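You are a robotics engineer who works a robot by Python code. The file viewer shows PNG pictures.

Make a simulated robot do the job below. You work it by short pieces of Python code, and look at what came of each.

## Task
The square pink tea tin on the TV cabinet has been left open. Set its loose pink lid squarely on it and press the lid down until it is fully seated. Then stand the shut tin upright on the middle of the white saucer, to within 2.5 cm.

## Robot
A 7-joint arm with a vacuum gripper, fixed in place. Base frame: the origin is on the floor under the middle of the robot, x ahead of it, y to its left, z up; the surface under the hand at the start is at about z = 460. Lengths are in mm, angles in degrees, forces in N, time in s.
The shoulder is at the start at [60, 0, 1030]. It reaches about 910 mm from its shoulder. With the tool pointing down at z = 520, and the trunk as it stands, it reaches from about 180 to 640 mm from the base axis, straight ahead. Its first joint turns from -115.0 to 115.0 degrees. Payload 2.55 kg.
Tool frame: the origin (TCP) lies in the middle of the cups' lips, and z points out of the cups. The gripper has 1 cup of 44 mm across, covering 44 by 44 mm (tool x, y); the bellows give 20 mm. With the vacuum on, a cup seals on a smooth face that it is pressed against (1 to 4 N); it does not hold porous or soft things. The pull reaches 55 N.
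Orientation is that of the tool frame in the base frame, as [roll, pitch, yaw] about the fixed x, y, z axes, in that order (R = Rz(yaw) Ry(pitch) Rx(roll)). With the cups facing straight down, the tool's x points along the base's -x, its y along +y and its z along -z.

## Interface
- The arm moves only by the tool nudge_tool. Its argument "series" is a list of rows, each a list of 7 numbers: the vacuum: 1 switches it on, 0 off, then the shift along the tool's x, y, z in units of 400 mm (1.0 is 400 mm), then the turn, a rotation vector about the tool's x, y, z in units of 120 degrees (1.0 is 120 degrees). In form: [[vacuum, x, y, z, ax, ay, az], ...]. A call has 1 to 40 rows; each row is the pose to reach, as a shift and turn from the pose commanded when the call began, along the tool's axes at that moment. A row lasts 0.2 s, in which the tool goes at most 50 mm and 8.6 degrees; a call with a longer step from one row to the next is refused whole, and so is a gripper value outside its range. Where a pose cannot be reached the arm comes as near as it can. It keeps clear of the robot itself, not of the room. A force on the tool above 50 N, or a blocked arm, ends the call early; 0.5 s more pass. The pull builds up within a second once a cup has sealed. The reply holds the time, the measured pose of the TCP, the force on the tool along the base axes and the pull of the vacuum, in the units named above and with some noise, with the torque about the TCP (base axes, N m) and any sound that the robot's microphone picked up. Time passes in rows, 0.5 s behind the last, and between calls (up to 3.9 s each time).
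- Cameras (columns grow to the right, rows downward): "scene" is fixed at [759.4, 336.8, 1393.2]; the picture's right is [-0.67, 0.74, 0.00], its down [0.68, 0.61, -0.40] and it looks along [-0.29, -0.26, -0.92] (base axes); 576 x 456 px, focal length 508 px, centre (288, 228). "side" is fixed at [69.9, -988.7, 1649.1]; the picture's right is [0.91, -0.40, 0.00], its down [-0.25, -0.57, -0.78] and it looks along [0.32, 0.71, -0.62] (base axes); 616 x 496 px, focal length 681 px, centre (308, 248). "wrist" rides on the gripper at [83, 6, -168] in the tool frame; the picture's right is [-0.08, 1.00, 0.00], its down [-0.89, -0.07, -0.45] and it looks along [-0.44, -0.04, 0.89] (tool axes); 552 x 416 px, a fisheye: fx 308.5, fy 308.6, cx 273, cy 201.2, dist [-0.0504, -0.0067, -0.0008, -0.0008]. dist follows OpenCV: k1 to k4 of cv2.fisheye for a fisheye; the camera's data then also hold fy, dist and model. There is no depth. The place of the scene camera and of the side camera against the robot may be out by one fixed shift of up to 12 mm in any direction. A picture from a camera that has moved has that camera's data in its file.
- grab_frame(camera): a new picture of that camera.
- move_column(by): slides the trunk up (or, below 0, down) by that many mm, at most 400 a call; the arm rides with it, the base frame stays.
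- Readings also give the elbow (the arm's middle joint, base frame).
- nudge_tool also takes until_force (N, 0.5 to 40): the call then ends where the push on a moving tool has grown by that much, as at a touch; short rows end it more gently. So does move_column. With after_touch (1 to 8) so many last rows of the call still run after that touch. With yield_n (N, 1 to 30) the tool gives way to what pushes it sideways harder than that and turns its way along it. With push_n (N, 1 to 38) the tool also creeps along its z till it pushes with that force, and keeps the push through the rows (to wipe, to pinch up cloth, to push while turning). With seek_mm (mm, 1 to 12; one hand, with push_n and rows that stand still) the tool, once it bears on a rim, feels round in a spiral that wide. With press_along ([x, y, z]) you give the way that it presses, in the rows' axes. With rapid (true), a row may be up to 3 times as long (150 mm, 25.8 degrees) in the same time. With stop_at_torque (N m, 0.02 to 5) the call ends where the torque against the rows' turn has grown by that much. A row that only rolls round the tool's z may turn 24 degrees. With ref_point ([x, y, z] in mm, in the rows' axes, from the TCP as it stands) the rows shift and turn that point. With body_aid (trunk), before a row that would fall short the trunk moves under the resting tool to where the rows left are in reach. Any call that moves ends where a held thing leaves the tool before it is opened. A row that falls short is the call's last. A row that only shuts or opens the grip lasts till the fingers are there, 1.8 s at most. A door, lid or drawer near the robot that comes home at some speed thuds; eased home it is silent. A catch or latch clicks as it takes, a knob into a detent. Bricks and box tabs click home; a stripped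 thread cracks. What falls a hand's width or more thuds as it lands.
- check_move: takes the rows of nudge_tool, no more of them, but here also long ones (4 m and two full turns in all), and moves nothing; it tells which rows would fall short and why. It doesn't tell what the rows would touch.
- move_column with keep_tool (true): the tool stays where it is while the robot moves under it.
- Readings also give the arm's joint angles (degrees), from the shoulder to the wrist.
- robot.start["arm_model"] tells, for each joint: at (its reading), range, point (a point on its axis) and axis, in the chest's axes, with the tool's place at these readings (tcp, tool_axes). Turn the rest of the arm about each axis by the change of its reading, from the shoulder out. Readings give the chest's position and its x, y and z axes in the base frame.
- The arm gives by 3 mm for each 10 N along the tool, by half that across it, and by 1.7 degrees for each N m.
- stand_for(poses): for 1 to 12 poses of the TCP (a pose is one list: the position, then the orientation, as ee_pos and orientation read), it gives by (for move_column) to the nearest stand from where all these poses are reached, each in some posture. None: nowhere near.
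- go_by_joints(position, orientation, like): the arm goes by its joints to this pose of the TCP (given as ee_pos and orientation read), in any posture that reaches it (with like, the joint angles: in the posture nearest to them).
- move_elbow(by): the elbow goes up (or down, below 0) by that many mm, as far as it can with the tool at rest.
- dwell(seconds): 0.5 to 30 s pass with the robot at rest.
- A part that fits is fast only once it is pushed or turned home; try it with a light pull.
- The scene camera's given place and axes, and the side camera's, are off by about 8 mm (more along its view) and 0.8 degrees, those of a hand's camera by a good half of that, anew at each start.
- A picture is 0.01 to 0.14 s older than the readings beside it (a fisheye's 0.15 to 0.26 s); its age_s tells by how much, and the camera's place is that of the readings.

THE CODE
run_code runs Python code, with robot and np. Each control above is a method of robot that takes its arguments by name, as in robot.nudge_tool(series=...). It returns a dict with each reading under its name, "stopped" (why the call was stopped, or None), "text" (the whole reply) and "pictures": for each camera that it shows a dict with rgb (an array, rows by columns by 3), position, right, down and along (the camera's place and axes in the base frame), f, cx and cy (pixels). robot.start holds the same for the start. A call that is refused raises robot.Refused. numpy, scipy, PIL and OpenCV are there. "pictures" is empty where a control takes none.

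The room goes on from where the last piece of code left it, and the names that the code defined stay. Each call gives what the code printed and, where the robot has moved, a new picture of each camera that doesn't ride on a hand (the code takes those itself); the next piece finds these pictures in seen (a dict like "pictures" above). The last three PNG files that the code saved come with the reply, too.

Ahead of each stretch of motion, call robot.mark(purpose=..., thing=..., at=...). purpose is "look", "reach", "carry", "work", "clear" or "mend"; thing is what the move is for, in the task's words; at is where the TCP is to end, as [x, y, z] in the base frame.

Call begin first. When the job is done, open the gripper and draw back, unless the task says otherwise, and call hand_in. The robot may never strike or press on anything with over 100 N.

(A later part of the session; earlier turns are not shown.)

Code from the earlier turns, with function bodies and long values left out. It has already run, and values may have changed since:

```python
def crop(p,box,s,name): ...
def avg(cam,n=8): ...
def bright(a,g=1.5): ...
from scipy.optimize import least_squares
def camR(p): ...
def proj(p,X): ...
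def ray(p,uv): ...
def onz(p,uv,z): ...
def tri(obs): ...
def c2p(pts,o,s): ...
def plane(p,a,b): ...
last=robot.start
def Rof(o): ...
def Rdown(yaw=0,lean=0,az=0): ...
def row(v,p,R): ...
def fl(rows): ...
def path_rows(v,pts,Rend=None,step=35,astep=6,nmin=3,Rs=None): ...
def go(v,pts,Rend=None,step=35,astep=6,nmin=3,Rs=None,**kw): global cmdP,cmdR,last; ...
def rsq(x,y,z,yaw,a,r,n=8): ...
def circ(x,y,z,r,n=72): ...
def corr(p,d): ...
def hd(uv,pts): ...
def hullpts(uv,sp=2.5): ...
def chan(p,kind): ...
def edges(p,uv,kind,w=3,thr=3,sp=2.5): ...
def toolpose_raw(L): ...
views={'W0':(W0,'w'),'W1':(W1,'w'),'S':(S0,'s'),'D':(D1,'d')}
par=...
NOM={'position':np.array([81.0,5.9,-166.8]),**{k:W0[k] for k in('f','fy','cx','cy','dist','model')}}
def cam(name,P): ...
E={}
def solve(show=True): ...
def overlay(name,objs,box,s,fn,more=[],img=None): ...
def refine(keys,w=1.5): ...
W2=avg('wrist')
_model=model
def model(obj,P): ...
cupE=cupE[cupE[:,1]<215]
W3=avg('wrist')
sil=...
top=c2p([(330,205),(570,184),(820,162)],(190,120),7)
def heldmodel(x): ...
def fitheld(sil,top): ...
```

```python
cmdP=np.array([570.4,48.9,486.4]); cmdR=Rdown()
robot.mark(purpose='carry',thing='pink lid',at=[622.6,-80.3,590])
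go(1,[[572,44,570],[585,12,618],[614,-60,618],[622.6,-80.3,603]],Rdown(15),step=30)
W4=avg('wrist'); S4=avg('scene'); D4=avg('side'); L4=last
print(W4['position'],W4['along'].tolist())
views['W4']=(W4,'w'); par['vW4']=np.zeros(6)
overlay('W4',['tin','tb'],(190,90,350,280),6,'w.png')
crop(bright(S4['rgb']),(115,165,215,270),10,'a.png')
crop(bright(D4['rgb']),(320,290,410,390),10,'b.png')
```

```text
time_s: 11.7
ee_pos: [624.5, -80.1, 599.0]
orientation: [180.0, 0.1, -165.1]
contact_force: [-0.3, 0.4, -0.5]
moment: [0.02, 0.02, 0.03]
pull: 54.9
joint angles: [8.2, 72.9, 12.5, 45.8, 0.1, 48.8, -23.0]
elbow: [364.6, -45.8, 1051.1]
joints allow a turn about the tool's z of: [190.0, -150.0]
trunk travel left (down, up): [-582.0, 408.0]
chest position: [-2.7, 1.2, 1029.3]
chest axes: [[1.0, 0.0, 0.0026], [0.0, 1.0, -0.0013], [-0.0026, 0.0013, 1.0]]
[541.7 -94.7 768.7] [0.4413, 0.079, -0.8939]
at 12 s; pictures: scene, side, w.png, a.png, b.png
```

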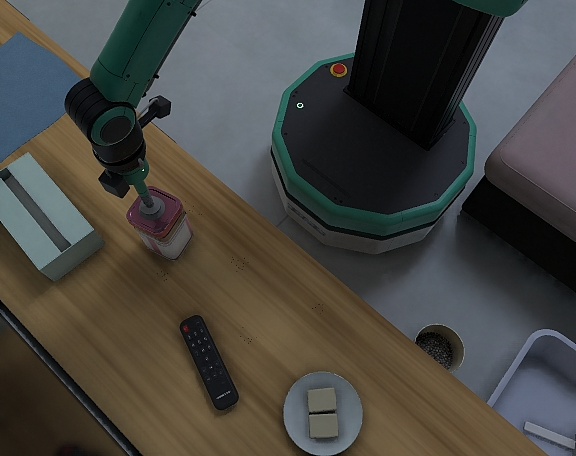

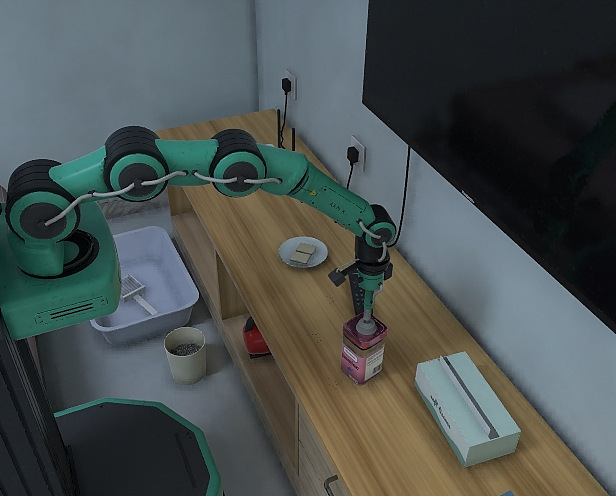

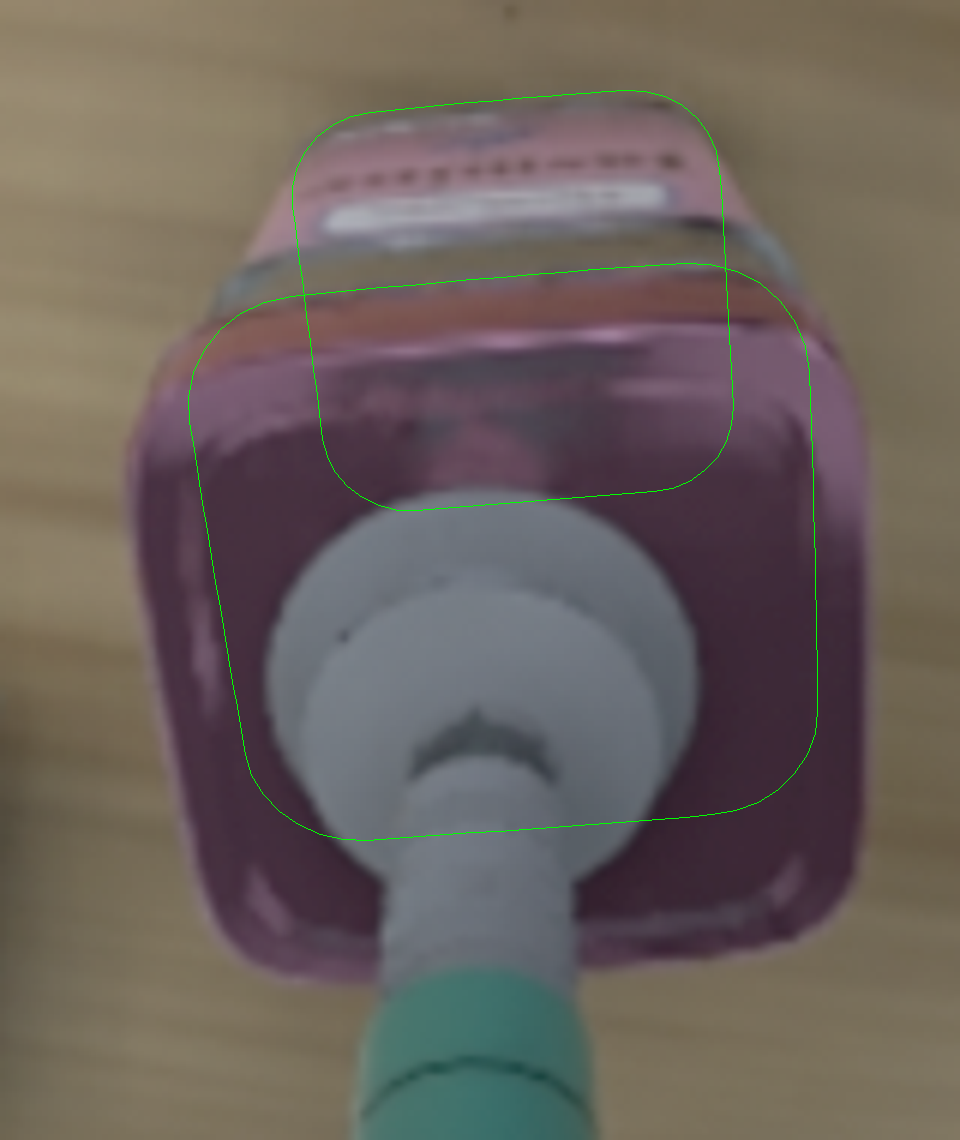

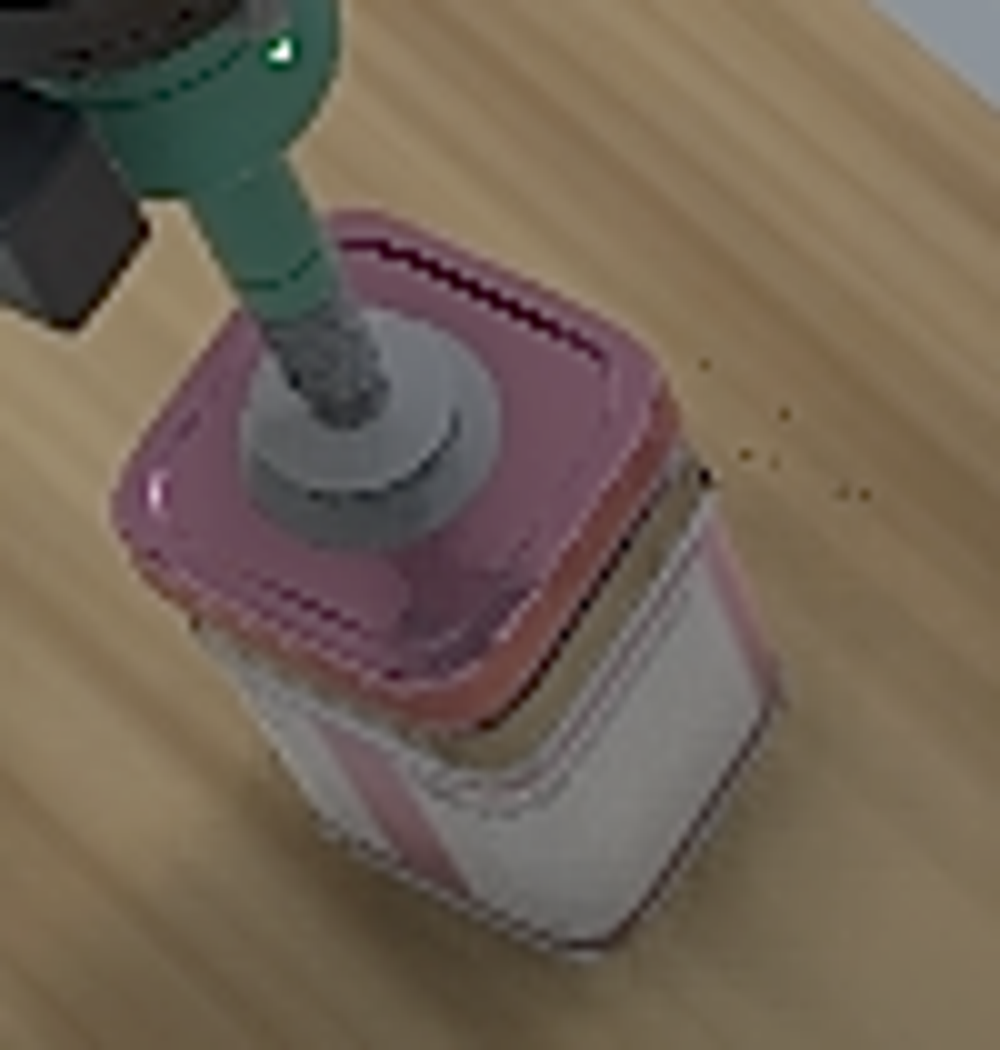

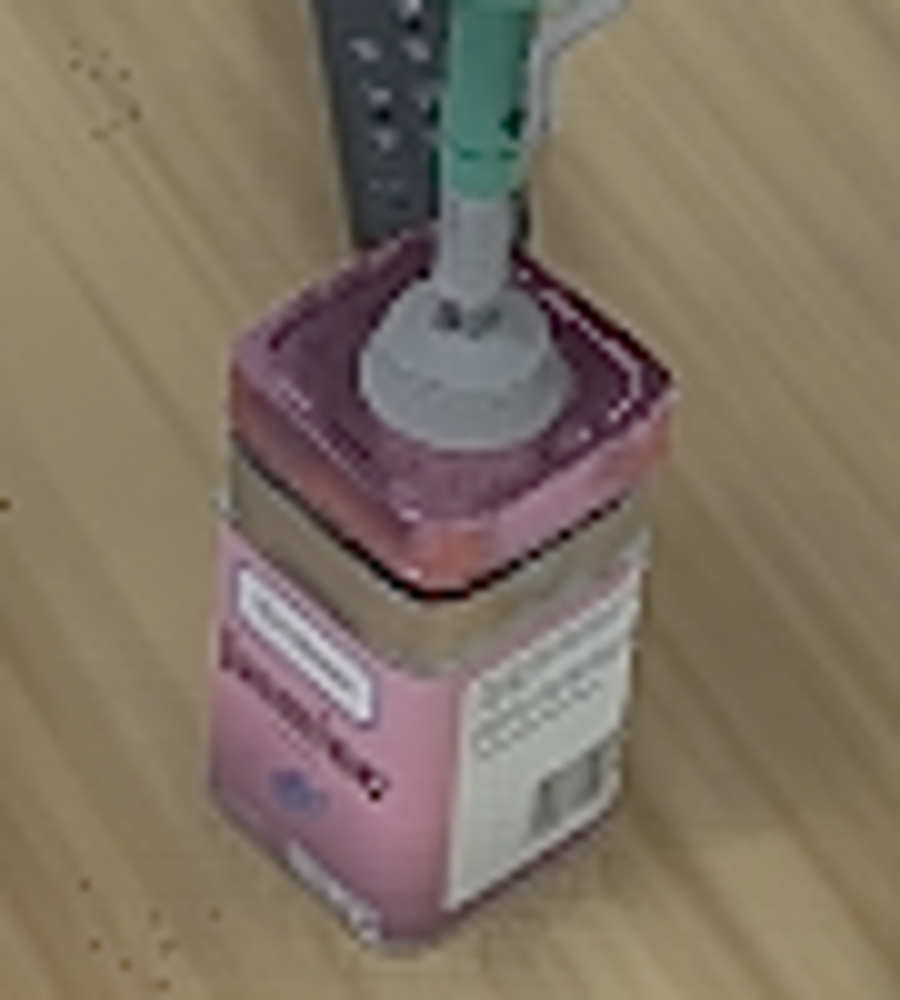

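```python
sS=c2p([(150,412),(215,335),(350,208),(430,228),(520,277),(630,335),(672,392),(640,505),(580,597),(520,690),(450,733),(350,695),(250,645),(160,595),(110,510)],(115,165),10)
tS=c2p([(620,470),(560,570),(510,645),(410,688),(320,655),(220,602)],(115,165),10)
sD=c2p([(270,307),(340,266),(400,232),(560,275),(640,335),(676,385),(670,440),(610,500),(500,566),(435,590),(370,560),(280,482),(232,420),(230,365)],(320,290),10)
tD=c2p([(270,410),(340,472),(440,522),(540,480),(630,428)],(320,290),10)
def lidm(x):
    t=rsq(*x[:6]); return t,t-[0,0,x[6]]
def local(n):
    c=cam(n,par); uv=proj(c,model('tin',par))
    s=least_squares(lambda d:hd(uv+d,E[n,'tin']),[0,0],loss='soft_l1',f_scale=.3); return s.x
oS,oD=local('S'),local('D'); print(oS,oD)
def r(x):
    t,b=lidm(x); cs,cd=cam('S',par),cam('D',par); a=np.vstack([t,b])
    return np.r_[hd(proj(cs,a)+oS,sS),hd(proj(cs,t)+oS,tS),hd(proj(cd,a)+oD,sD),hd(proj(cd,t)+oD,tD)]
s=least_squares(r,[621,-77,600,15,75,13,19]); print(s.x,s.fun.std()); print(par['tin'])
X4=s.x
overlay('S',['tin'],(115,165,215,270),10,'a.png',lidm(X4),S4)
overlay('D',['tin'],(320,290,410,390),10,'b.png',lidm(X4),D4)
crop(bright(W4['rgb']),(205,95,345,175),9,'w.png')
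```

```text
[-0.03 -0.09] [-0.04  0.01]
[622.6  -77.24 598.18  14.41  76.39  14.94  18.42] 0.3767093928789545
[621.31 -76.94 572.02  15.08  70.56  13.56]
at 12 s; pictures: a.png, b.png, w.png
```

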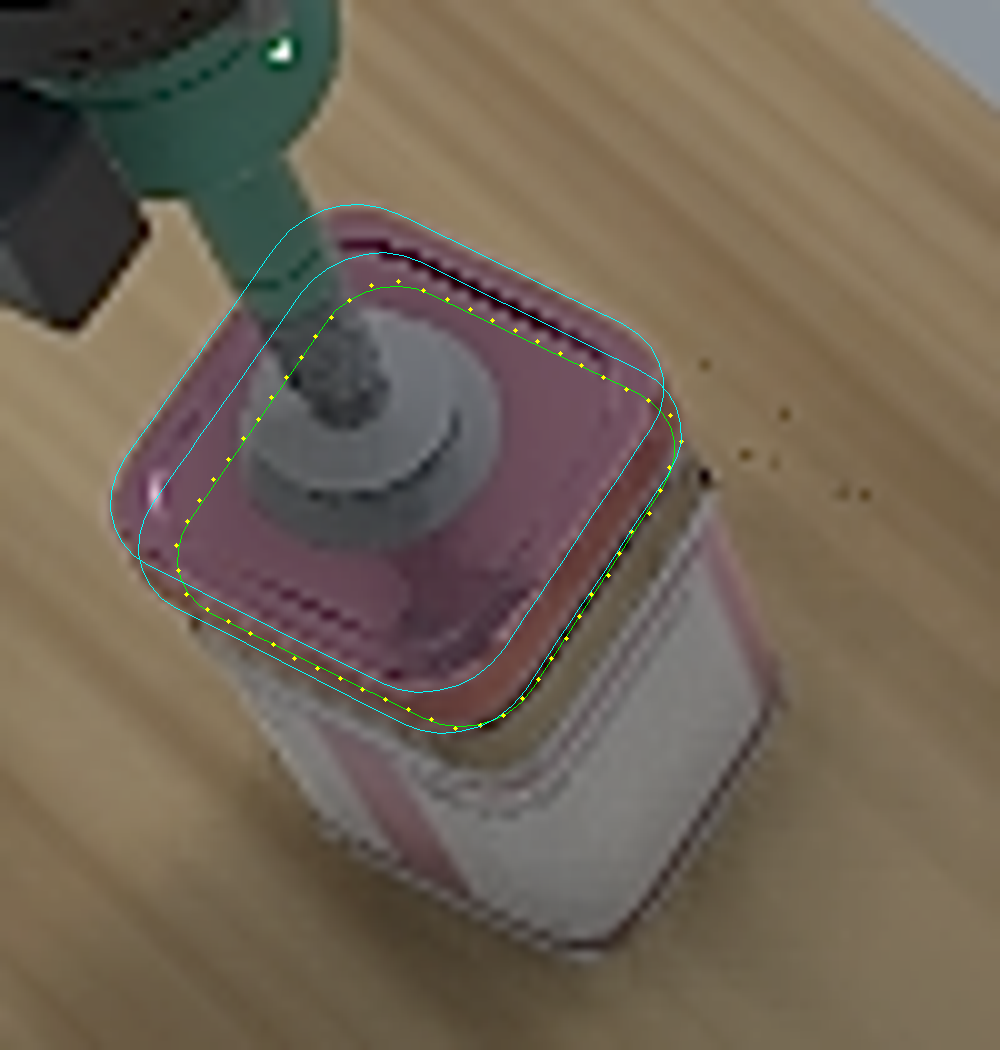

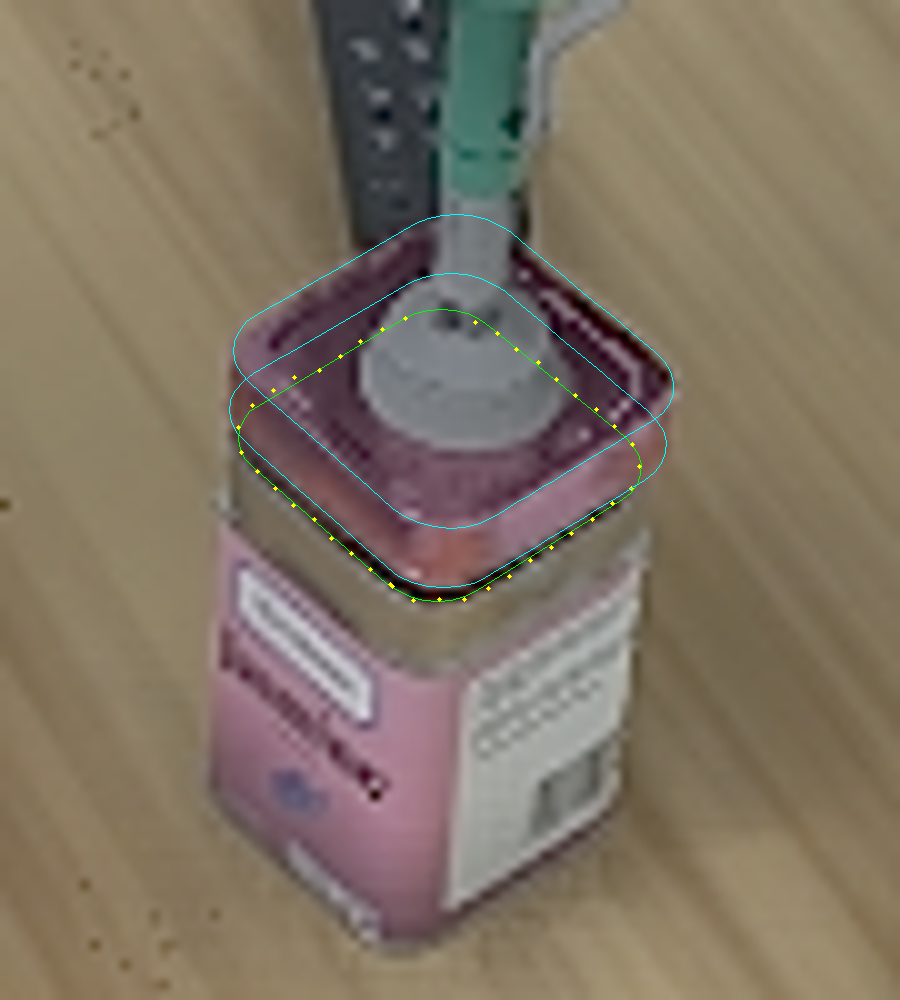

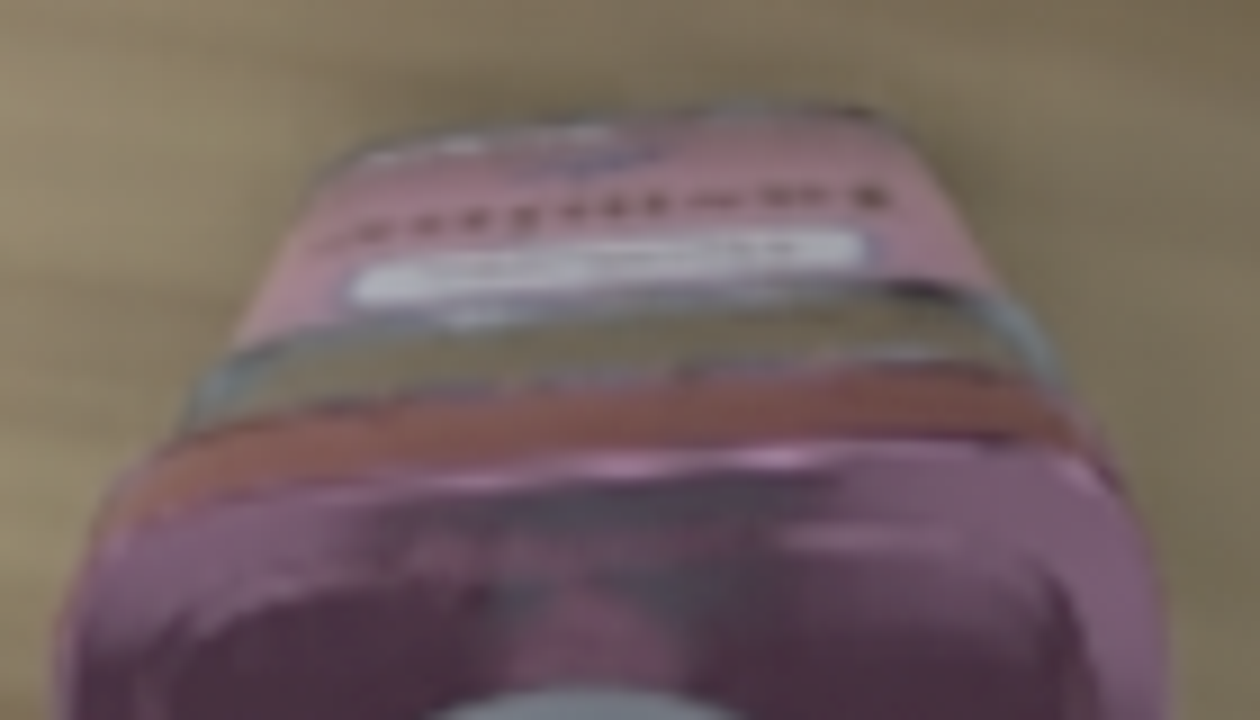

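```python
cmdP=np.array([624.5,-80.1,599.0]); cmdR=Rdown(15)
robot.mark(purpose='carry',thing='pink lid',at=[623.2,-79.8,585])
Rt=Rdown(15.3)
zs=[597,595,593.5]+list(np.arange(592,575,-1.3))
rows=[row(1,[623.8,-80,zs[0]],Rt)]+[row(1,[623.2,-79.8,z],Rt) for z in zs[1:]]
last=robot.nudge_tool(series=fl(rows),until_force=5); print(last['text'])
cmdP=np.array([623.2,-79.8,last['ee_pos'][2]]); cmdR=Rt
def look():
    W=avg('wrist'); S=avg('scene'); D=avg('side'); print(W['position'])
    crop(bright(W['rgb']),(190,90,350,280),6,'w.png')
    crop(bright(S['rgb']),(115,165,215,270),10,'a.png')
    crop(bright(D['rgb']),(320,290,410,390),10,'b.png')
    return W,S,D
W5,S5,D5=look()
```

```text
time_s: 14.2
ee_pos: [622.4, -79.3, 588.7]
orientation: [-179.9, 0.2, -164.7]
contact_force: [-0.1, -0.2, 0.1]
moment: [0.02, 0.04, -0.01]
pull: 55.3
joint angles: [8.1, 74.2, 12.5, 45.1, 0.1, 48.0, -23.4]
elbow: [365.3, -43.9, 1046.1]
joints allow a turn about the tool's z of: [190.0, -150.0]
trunk travel left (down, up): [-582.0, 408.0]
chest position: [-2.8, 1.3, 1029.2]
chest axes: [[1.0, 0.0, 0.0028], [0.0, 1.0, -0.0013], [-0.0028, 0.0013, 1.0]]
stopped in row 10: the force on the tool changed by as much as was asked; the commanded pose now lies on the row's line, as far along as the tool got
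[540.5 -95.6 759.1]
at 14 s; pictures: scene, side, w.png, a.png, b.png
```

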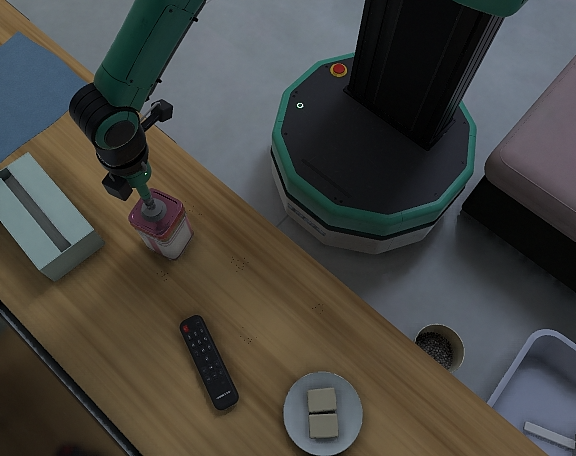

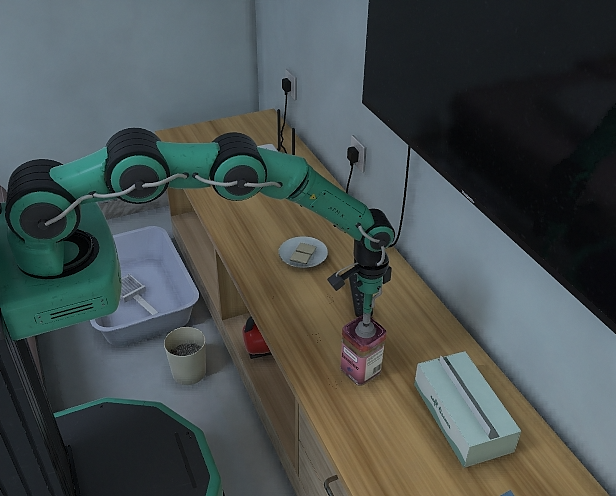

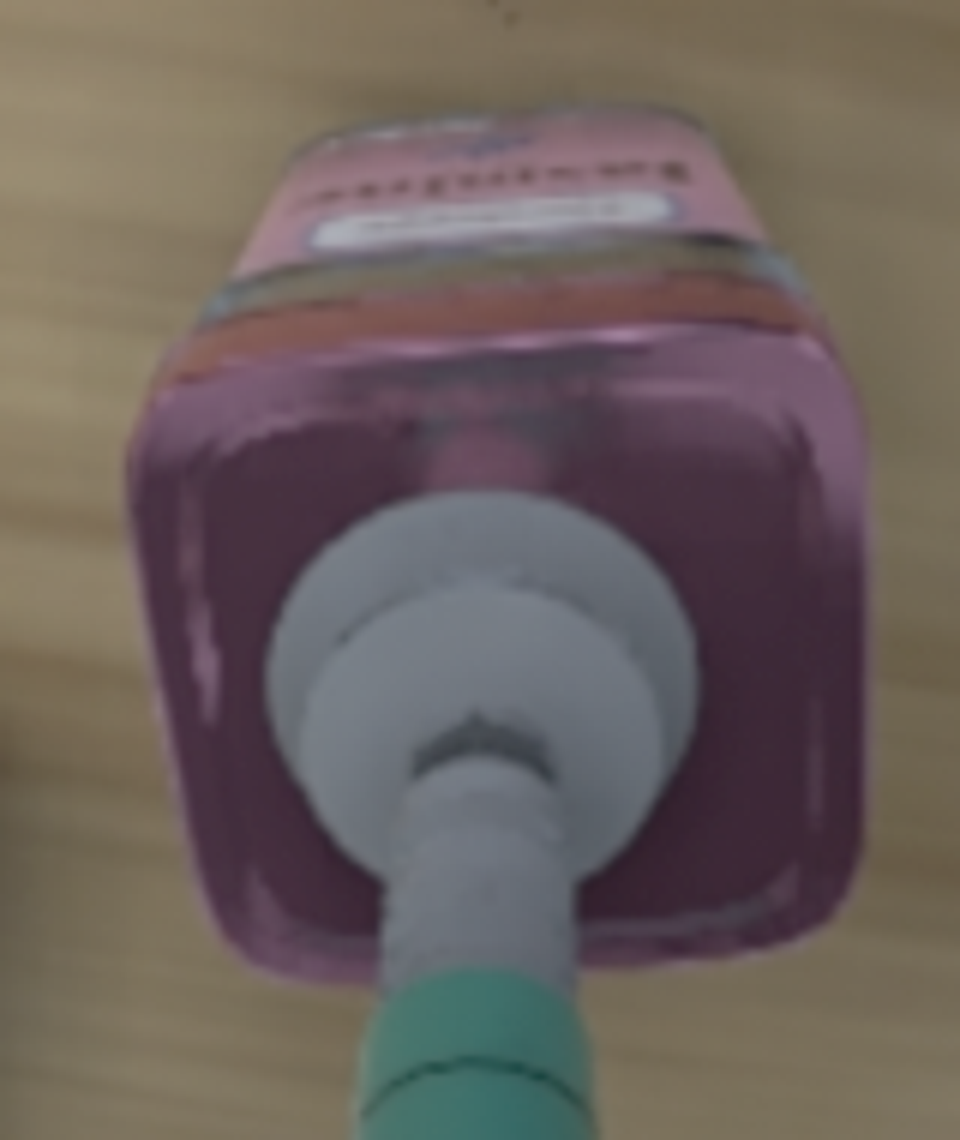

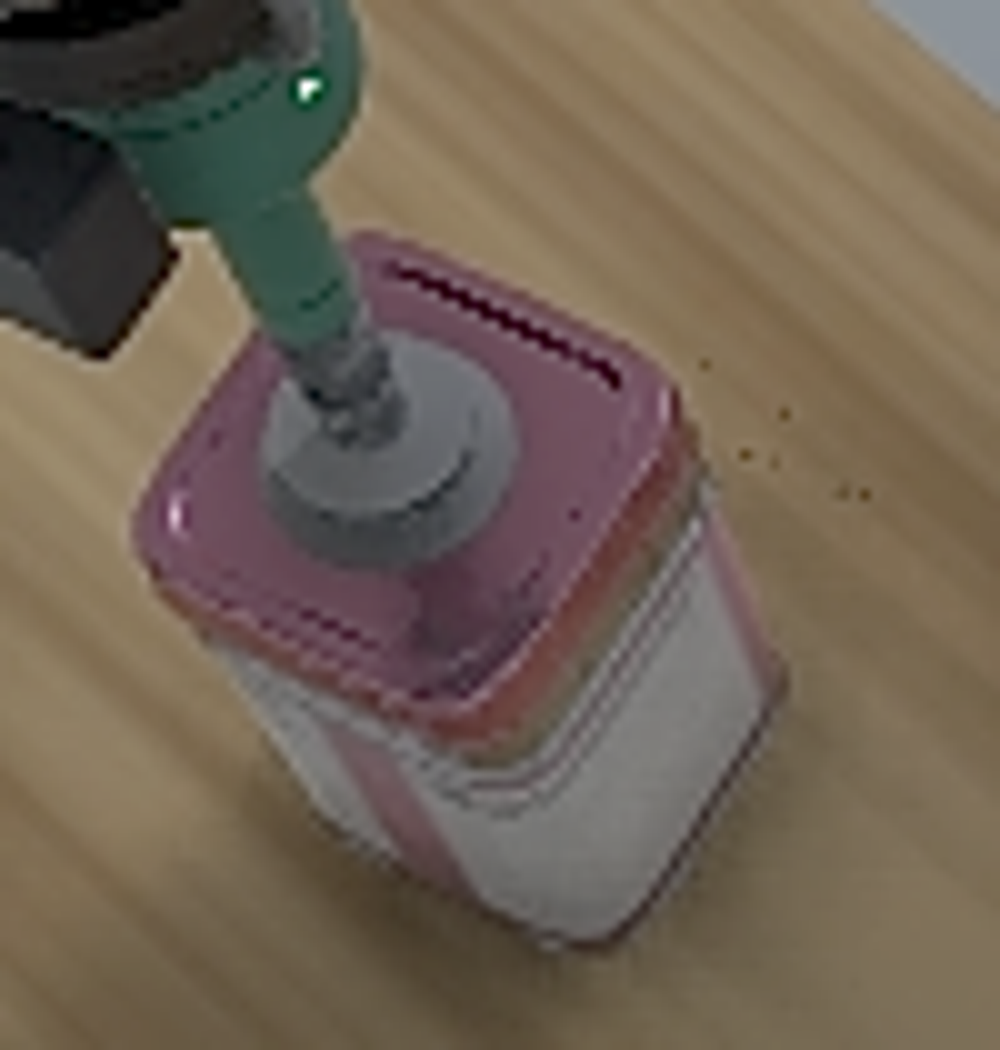

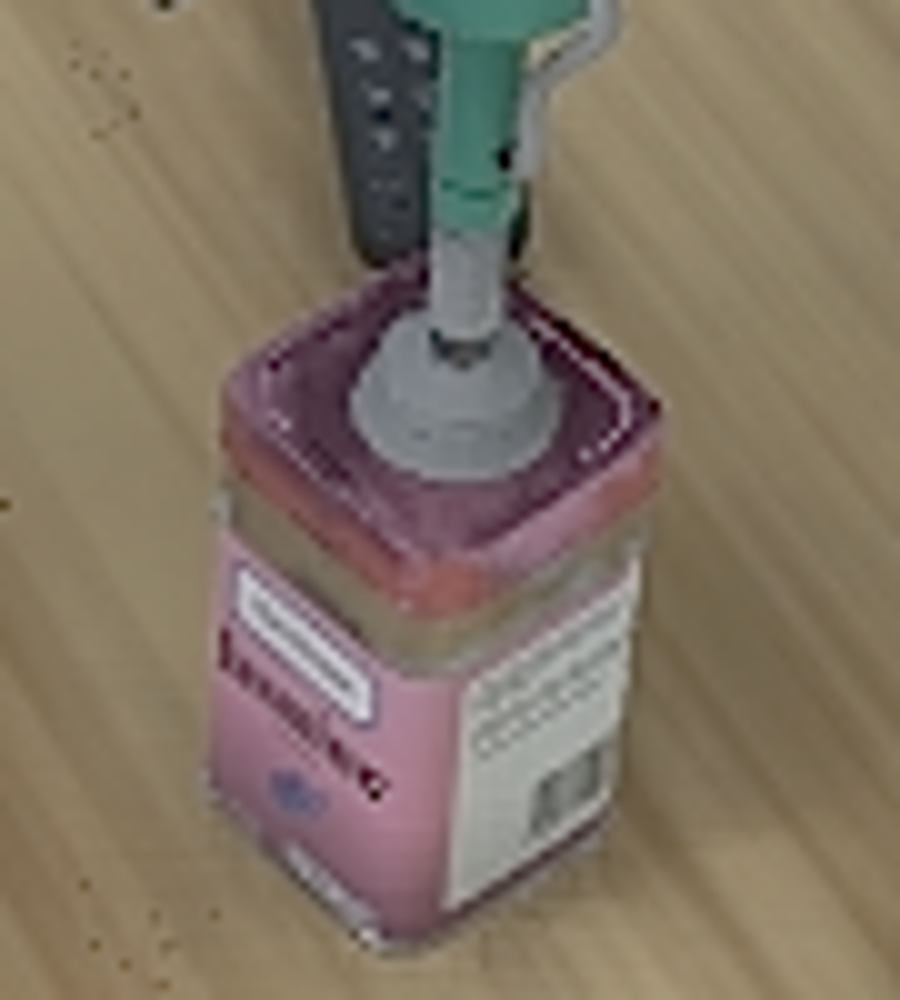

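```python
robot.mark(purpose='work',thing='pink lid',at=[623.2,-79.8,574])
last=robot.nudge_tool(series=[[1,0,0,0,0,0,0]]*12,push_n=32); print(last['text'])
W6,S6,D6=look()
```

```text
time_s: 17.1
ee_pos: [624.4, -80.4, 567.9]
orientation: [-179.9, 0.3, -164.7]
contact_force: [-9.6, 1.9, 26.7]
mean force: [-7.09, 1.32, 20.34]
moment: [0.02, 0.19, 0.03]
pull: 55.1
joint angles: [8.2, 81.0, 10.1, 39.6, 0.1, 49.4, -23.5]
elbow: [369.1, -44.3, 1020.2]
joints allow a turn about the tool's z of: [190.0, -150.0]
trunk travel left (down, up): [-582.0, 408.0]
chest position: [-6.4, 1.8, 1029.6]
chest axes: [[1.0, 0.0, 0.0064], [0.0, 1.0, -0.0019], [-0.0064, 0.0019, 1.0]]
heard: snap
[543.2 -96.1 736.9]
at 17 s; pictures: scene, side, w.png, a.png, b.png
```

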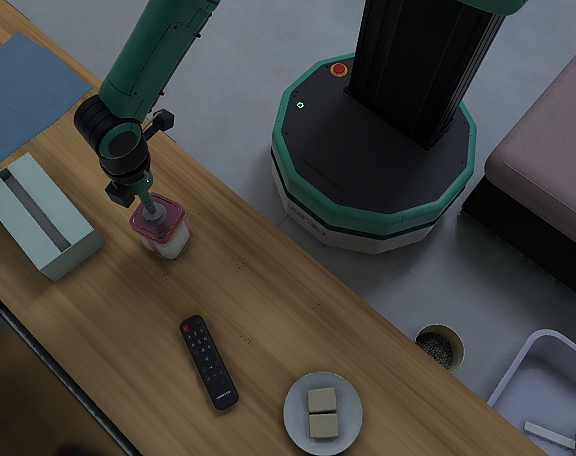

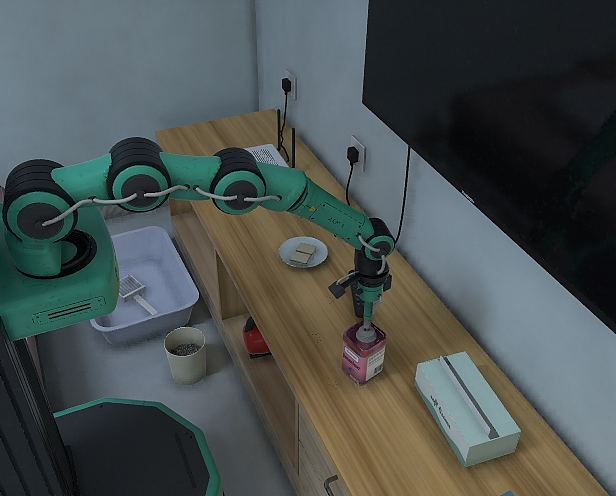

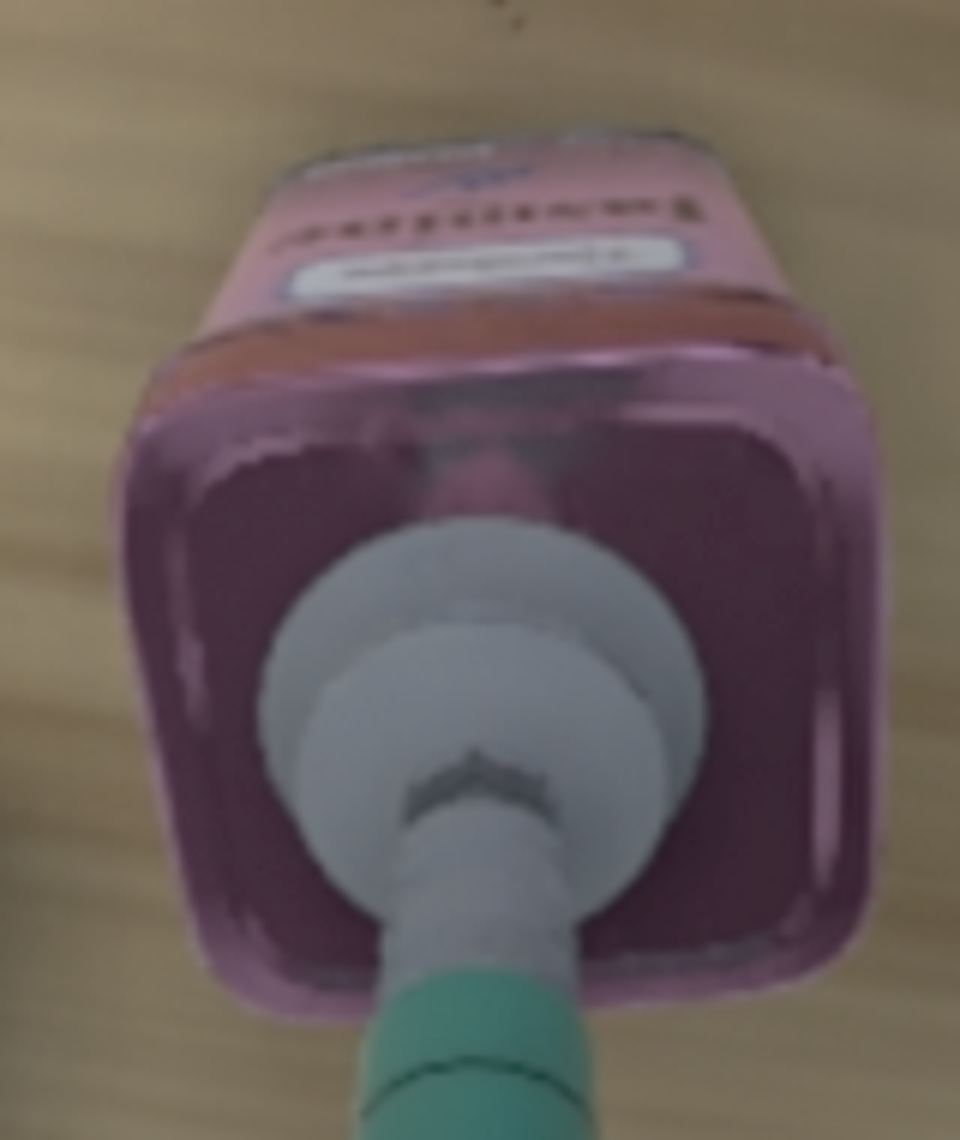

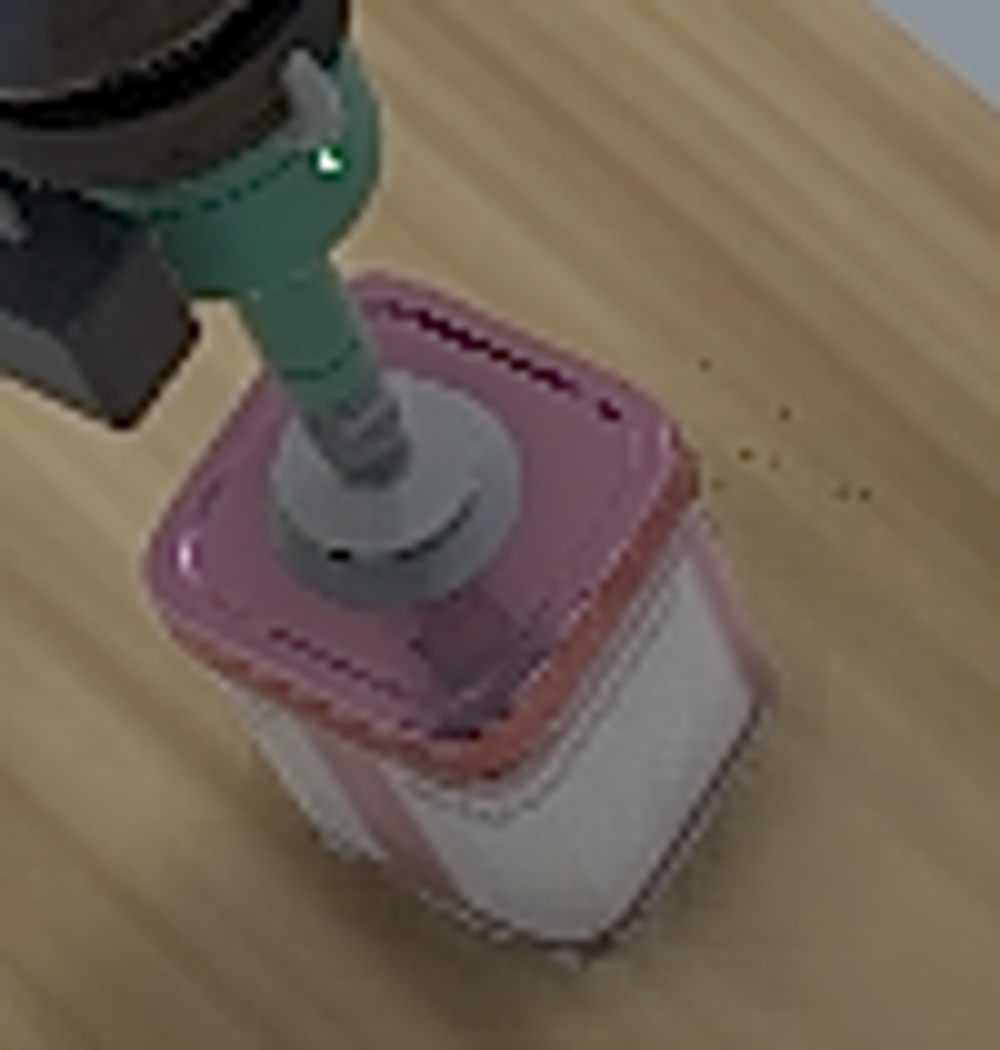

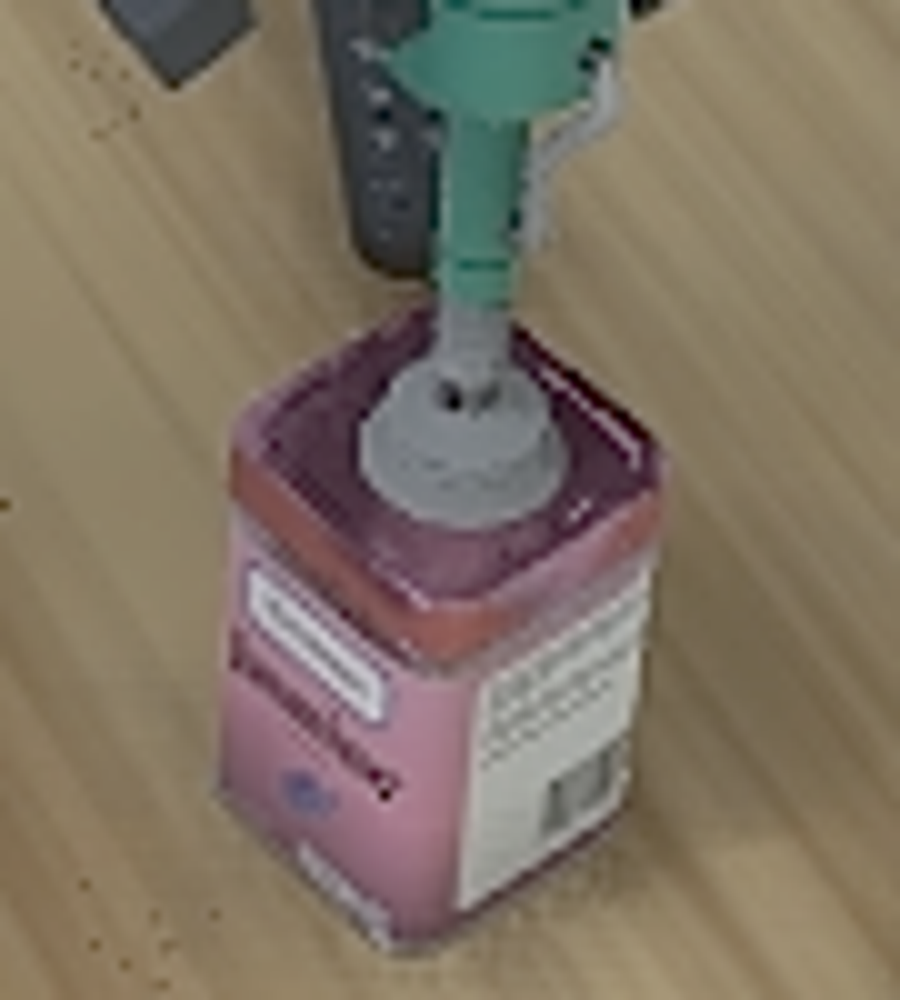

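```python
sS=c2p([(190,470),(250,392),(370,270),(450,290),(540,337),(640,392),(690,450),(655,560),(600,640),(540,742),(470,788),(370,748),(280,700),(190,648),(143,565)],(115,165),10)
tS=c2p([(635,525),(580,612),(530,690),(440,738),(340,700),(240,650)],(115,165),10)
sD=c2p([(280,388),(345,348),(405,312),(560,355),(635,415),(668,465),(662,520),(610,570),(500,640),(440,664),(370,630),(290,565),(232,500),(233,440)],(320,290),10)
tD=c2p([(275,490),(345,555),(445,603),(540,560),(630,505)],(320,290),10)
s=least_squares(r,[621,-77,575,15,75,13,19]); print(s.x,s.fun.std()); X6=s.x
crop(bright(D6['rgb']),(272,228,336,276),16,'b.png')
crop(bright(W2['rgb']),(490,190,552,300),10,'w.png')
crop(bright(W3['rgb']),(490,190,552,300),10,'a.png')
```

```text
[623.38 -78.11 573.93  14.71  75.21  13.21  18.19] 0.3465807746094776
at 17 s; pictures: b.png, w.png, a.png
```

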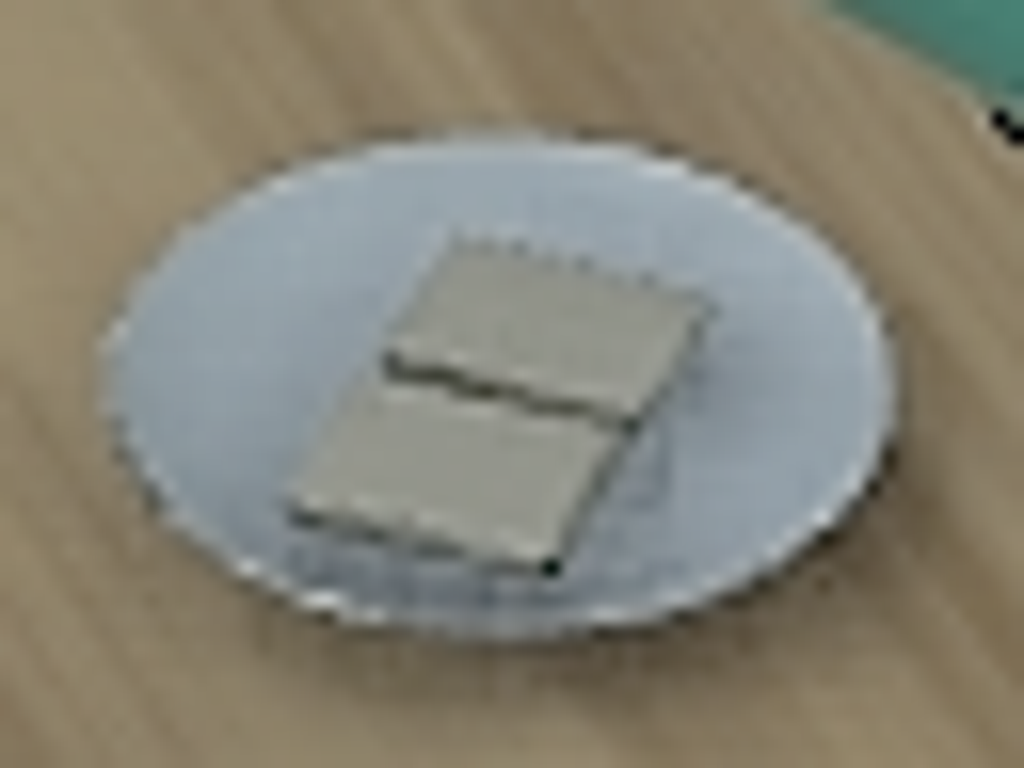

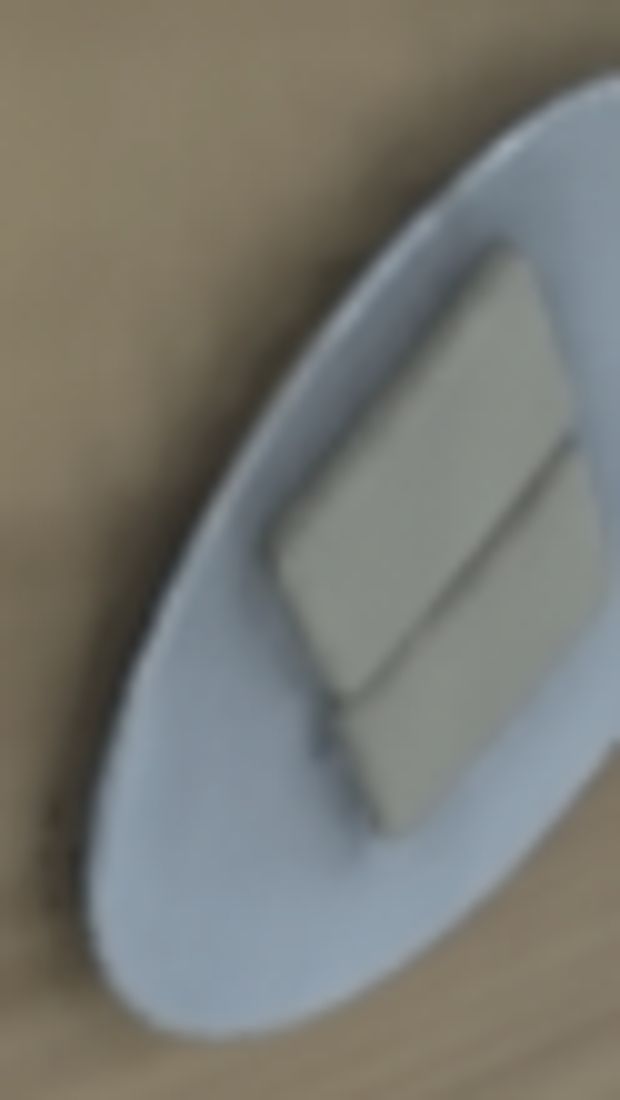

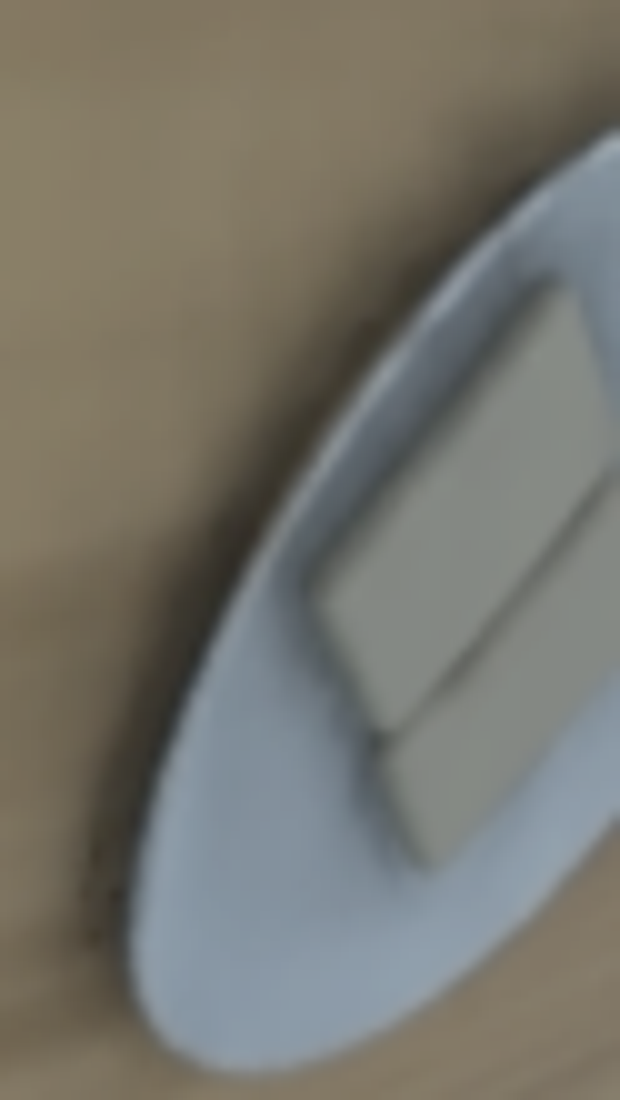

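```python
views['D6']=(D6,'d'); refine([('D6','sau')],3); solve()
cS,cD,c1,c2=[cam(n,par) for n in('S','D6','W1','W2')]
cor=[((338,275),(555,560),(387,205),(272,548)),((578,252),(290,500),(535,18),(515,240)),((612,688),(455,235),(678,262),(610,590)),((365,698),(708,295),(530,428),(390,835))]
for a,b,c,d in cor:
    print(tri([(cS,c2p(a,(270,360),9)),(cD,c2p(b,(272,228),16)),(c1,c2p(c,(420,170),8)),(c2,c2p(d,(490,190),10))]))
# commanded pose now lies deeper than the measured one
cmdP=np.array([624.4,-80.2,560.]); cmdR=Rdown(15.3)
C=par['sau'][:2]; az=np.degrees(np.arctan2(C[1],C[0]-60)); u=np.array([np.cos(np.radians(az)),np.sin(np.radians(az)),0]); print(az,np.hypot(C[1],C[0]-60))
for lean in (12,13,14,15,16):
    t=np.radians(lean); p=np.r_[C,468]+u*(-37+37*np.cos(t)-117*np.sin(t))+[0,0,37*np.sin(t)+117*np.cos(t)]
    for dz in (0,90):
        print(lean,dz,p,robot.check_move(series=fl([row(1,p+[0,0,dz],Rdown(az,lean,az))]))['text'][:120])
```

```text
w [ 4.   -3.97 -3.07  0.06  0.55 -0.03] [0.59 0.58 1.13 0.18 0.18 0.21]
s [-5.05 -4.56 -0.05  0.18 -1.31  0.38] [5.66 4.95 2.97 0.31 0.35 0.19]
d [ -4.32 -21.66   1.19   0.52  -0.65   0.51] [5.04 5.37 6.1  0.19 0.19 0.33]
vW0 [ 0.75  0.6  -1.39  0.21 -0.03 -0.06] [0.9  0.97 1.58 0.19 0.1  0.1 ]
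vW1 [ 0.72 -1.21  0.47 -0.09 -0.    0.02] [0.8  0.99 0.71 0.14 0.09 0.08]
tin [621.52 -77.1  571.43  15.1   70.61  13.57] [0.82 0.79 1.14 0.45 0.31 0.65]
lid [570.47  48.65 474.12  -0.43  75.44  12.47] [0.96 0.88 1.51 0.37 0.43 0.52]
sau [667.18 356.75 466.44  69.51] [1.77 1.77 1.85 0.29]
zt [455.4] [1.62]
cup [22.06] [0.13]
tb [74.] [5.]
vW2 [-0.7  -0.45 -0.04 -0.07  0.05  0.04] [0.87 0.81 0.68 0.13 0.11 0.09]
vW4 [-0. -0.  0.  0. -0. -0.] [0.8  0.8  0.8  0.12 0.12 0.12]
{('W1', 'tin'): (92, 0.37), ('W0', 'tin'): (65, 0.27), ('S', 'tin'): (56, 0.2), ('D', 'tin'): (40, 0.22), ('W1', 'lid'): (10, 0.52), ('W0', 'lid'): (8, 0.32), ('S', 'lid'): (8, 0.22), ('D', 'lid'): (8, 0.3), ('W1', 'sau'): (90, 0.2), ('W0', 'sau'): (55, 0.2), ('S', 'sau'): (91, 0.15), ('D', 'lidtop'): (3, 0.32), ('W2', 'lid'): (16, 0.52), ('W2', 'lidtop'): (3, 0.14), ('W2', 'sau'): (67, 0.23), ('D6', 'sau'): (53, 0.18)}
(array([657.2, 313.1, 462.3]), [array([-0.1,  0.2]), array([-0.2,  0.1]), array([-0.3, -0.1]), array([0.3, 0.5])])
(array([622. , 345.3, 461.7]), [array([0., 0.]), array([-0.2,  0.3]), array([0.2, 0.2]), array([0. , 0.5])])
(array([677.8, 401.2, 462.3]), [array([ 0.6, -0.2]), array([ 0.1, -0. ]), array([-0.5,  0.9]), array([ 0.2, -0.6])])
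(array([711.1, 367.2, 462.3]), [array([0.2, 0.1]), array([-0. ,  0.3]), array([-0.2,  0.1]), array([0.3, 0.4])])
30.436632642524785 704.2315910294672
12 0 [645.51 344.02 590.14] would fall short: row 1 (row 1: the arm would meet the robot's body; short by 26.0 mm and 1.0 degrees; the last pose is 
12 90 [645.51 344.02 590.14] every row is in reach
13 0 [643.67 342.94 590.32] would fall short: row 1 (row 1: the arm is stretched; short by 10.0 mm and 0.0 degrees; the last pose is in reach with t
13 90 [643.67 342.94 590.32] every row is in reach
14 0 [641.83 341.86 590.48] every row is in reach
14 90 [641.83 341.86 590.48] every row is in reach
15 0 [639.99 340.77 590.59] every row is in reach
15 90 [639.99 340.77 590.59] every row is in reach
16 0 [638.14 339.69 590.67] every row is in reach
16 90 [638.14 339.69 590.67] every row is in reach
at 17 s; pictures: scene, side
```

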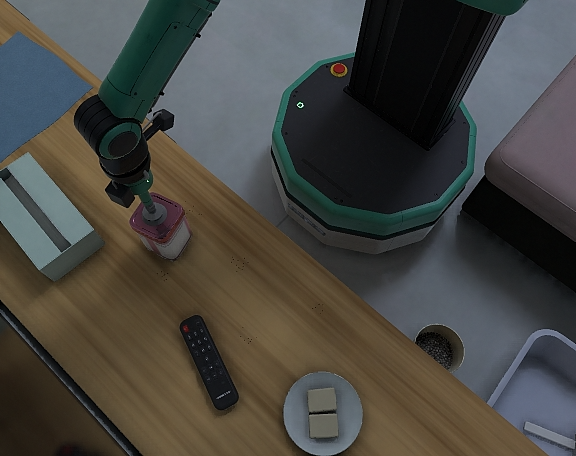

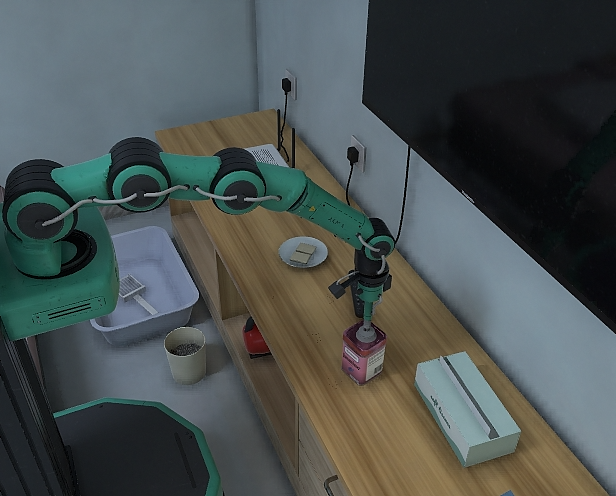

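```python
robot.mark(purpose='carry',thing='shut pink tea tin',at=[624,-80,586])
rows=[[1,0,0,-d/400,0,0,0] for d in (3,8,13,17,21,24,26,26,26,26)]
last=robot.nudge_tool(series=rows); print(last['text'])
W7,S7,D7=look()
```

```text
time_s: 19.3
ee_pos: [622.3, -80.3, 580.8]
orientation: [-179.9, 0.2, -164.7]
contact_force: [0.2, -0.3, -0.6]
mean force: [0.05, 0.16, -1.02]
moment: [-0.01, 0.0, 0.01]
pull: 55.0
joint angles: [8.2, 76.3, 12.1, 43.6, 0.1, 47.9, -23.6]
elbow: [369.4, -43.0, 1036.6]
joints allow a turn about the tool's z of: [190.0, -140.0]
trunk travel left (down, up): [-582.0, 408.0]
chest position: [-2.8, 1.5, 1029.5]
chest axes: [[1.0, 0.0, 0.0026], [0.0, 1.0, -0.0013], [-0.0026, 0.0013, 1.0]]
[540.9 -97.5 747.5]
at 19 s; pictures: scene, side, w.png, a.png, b.png
```

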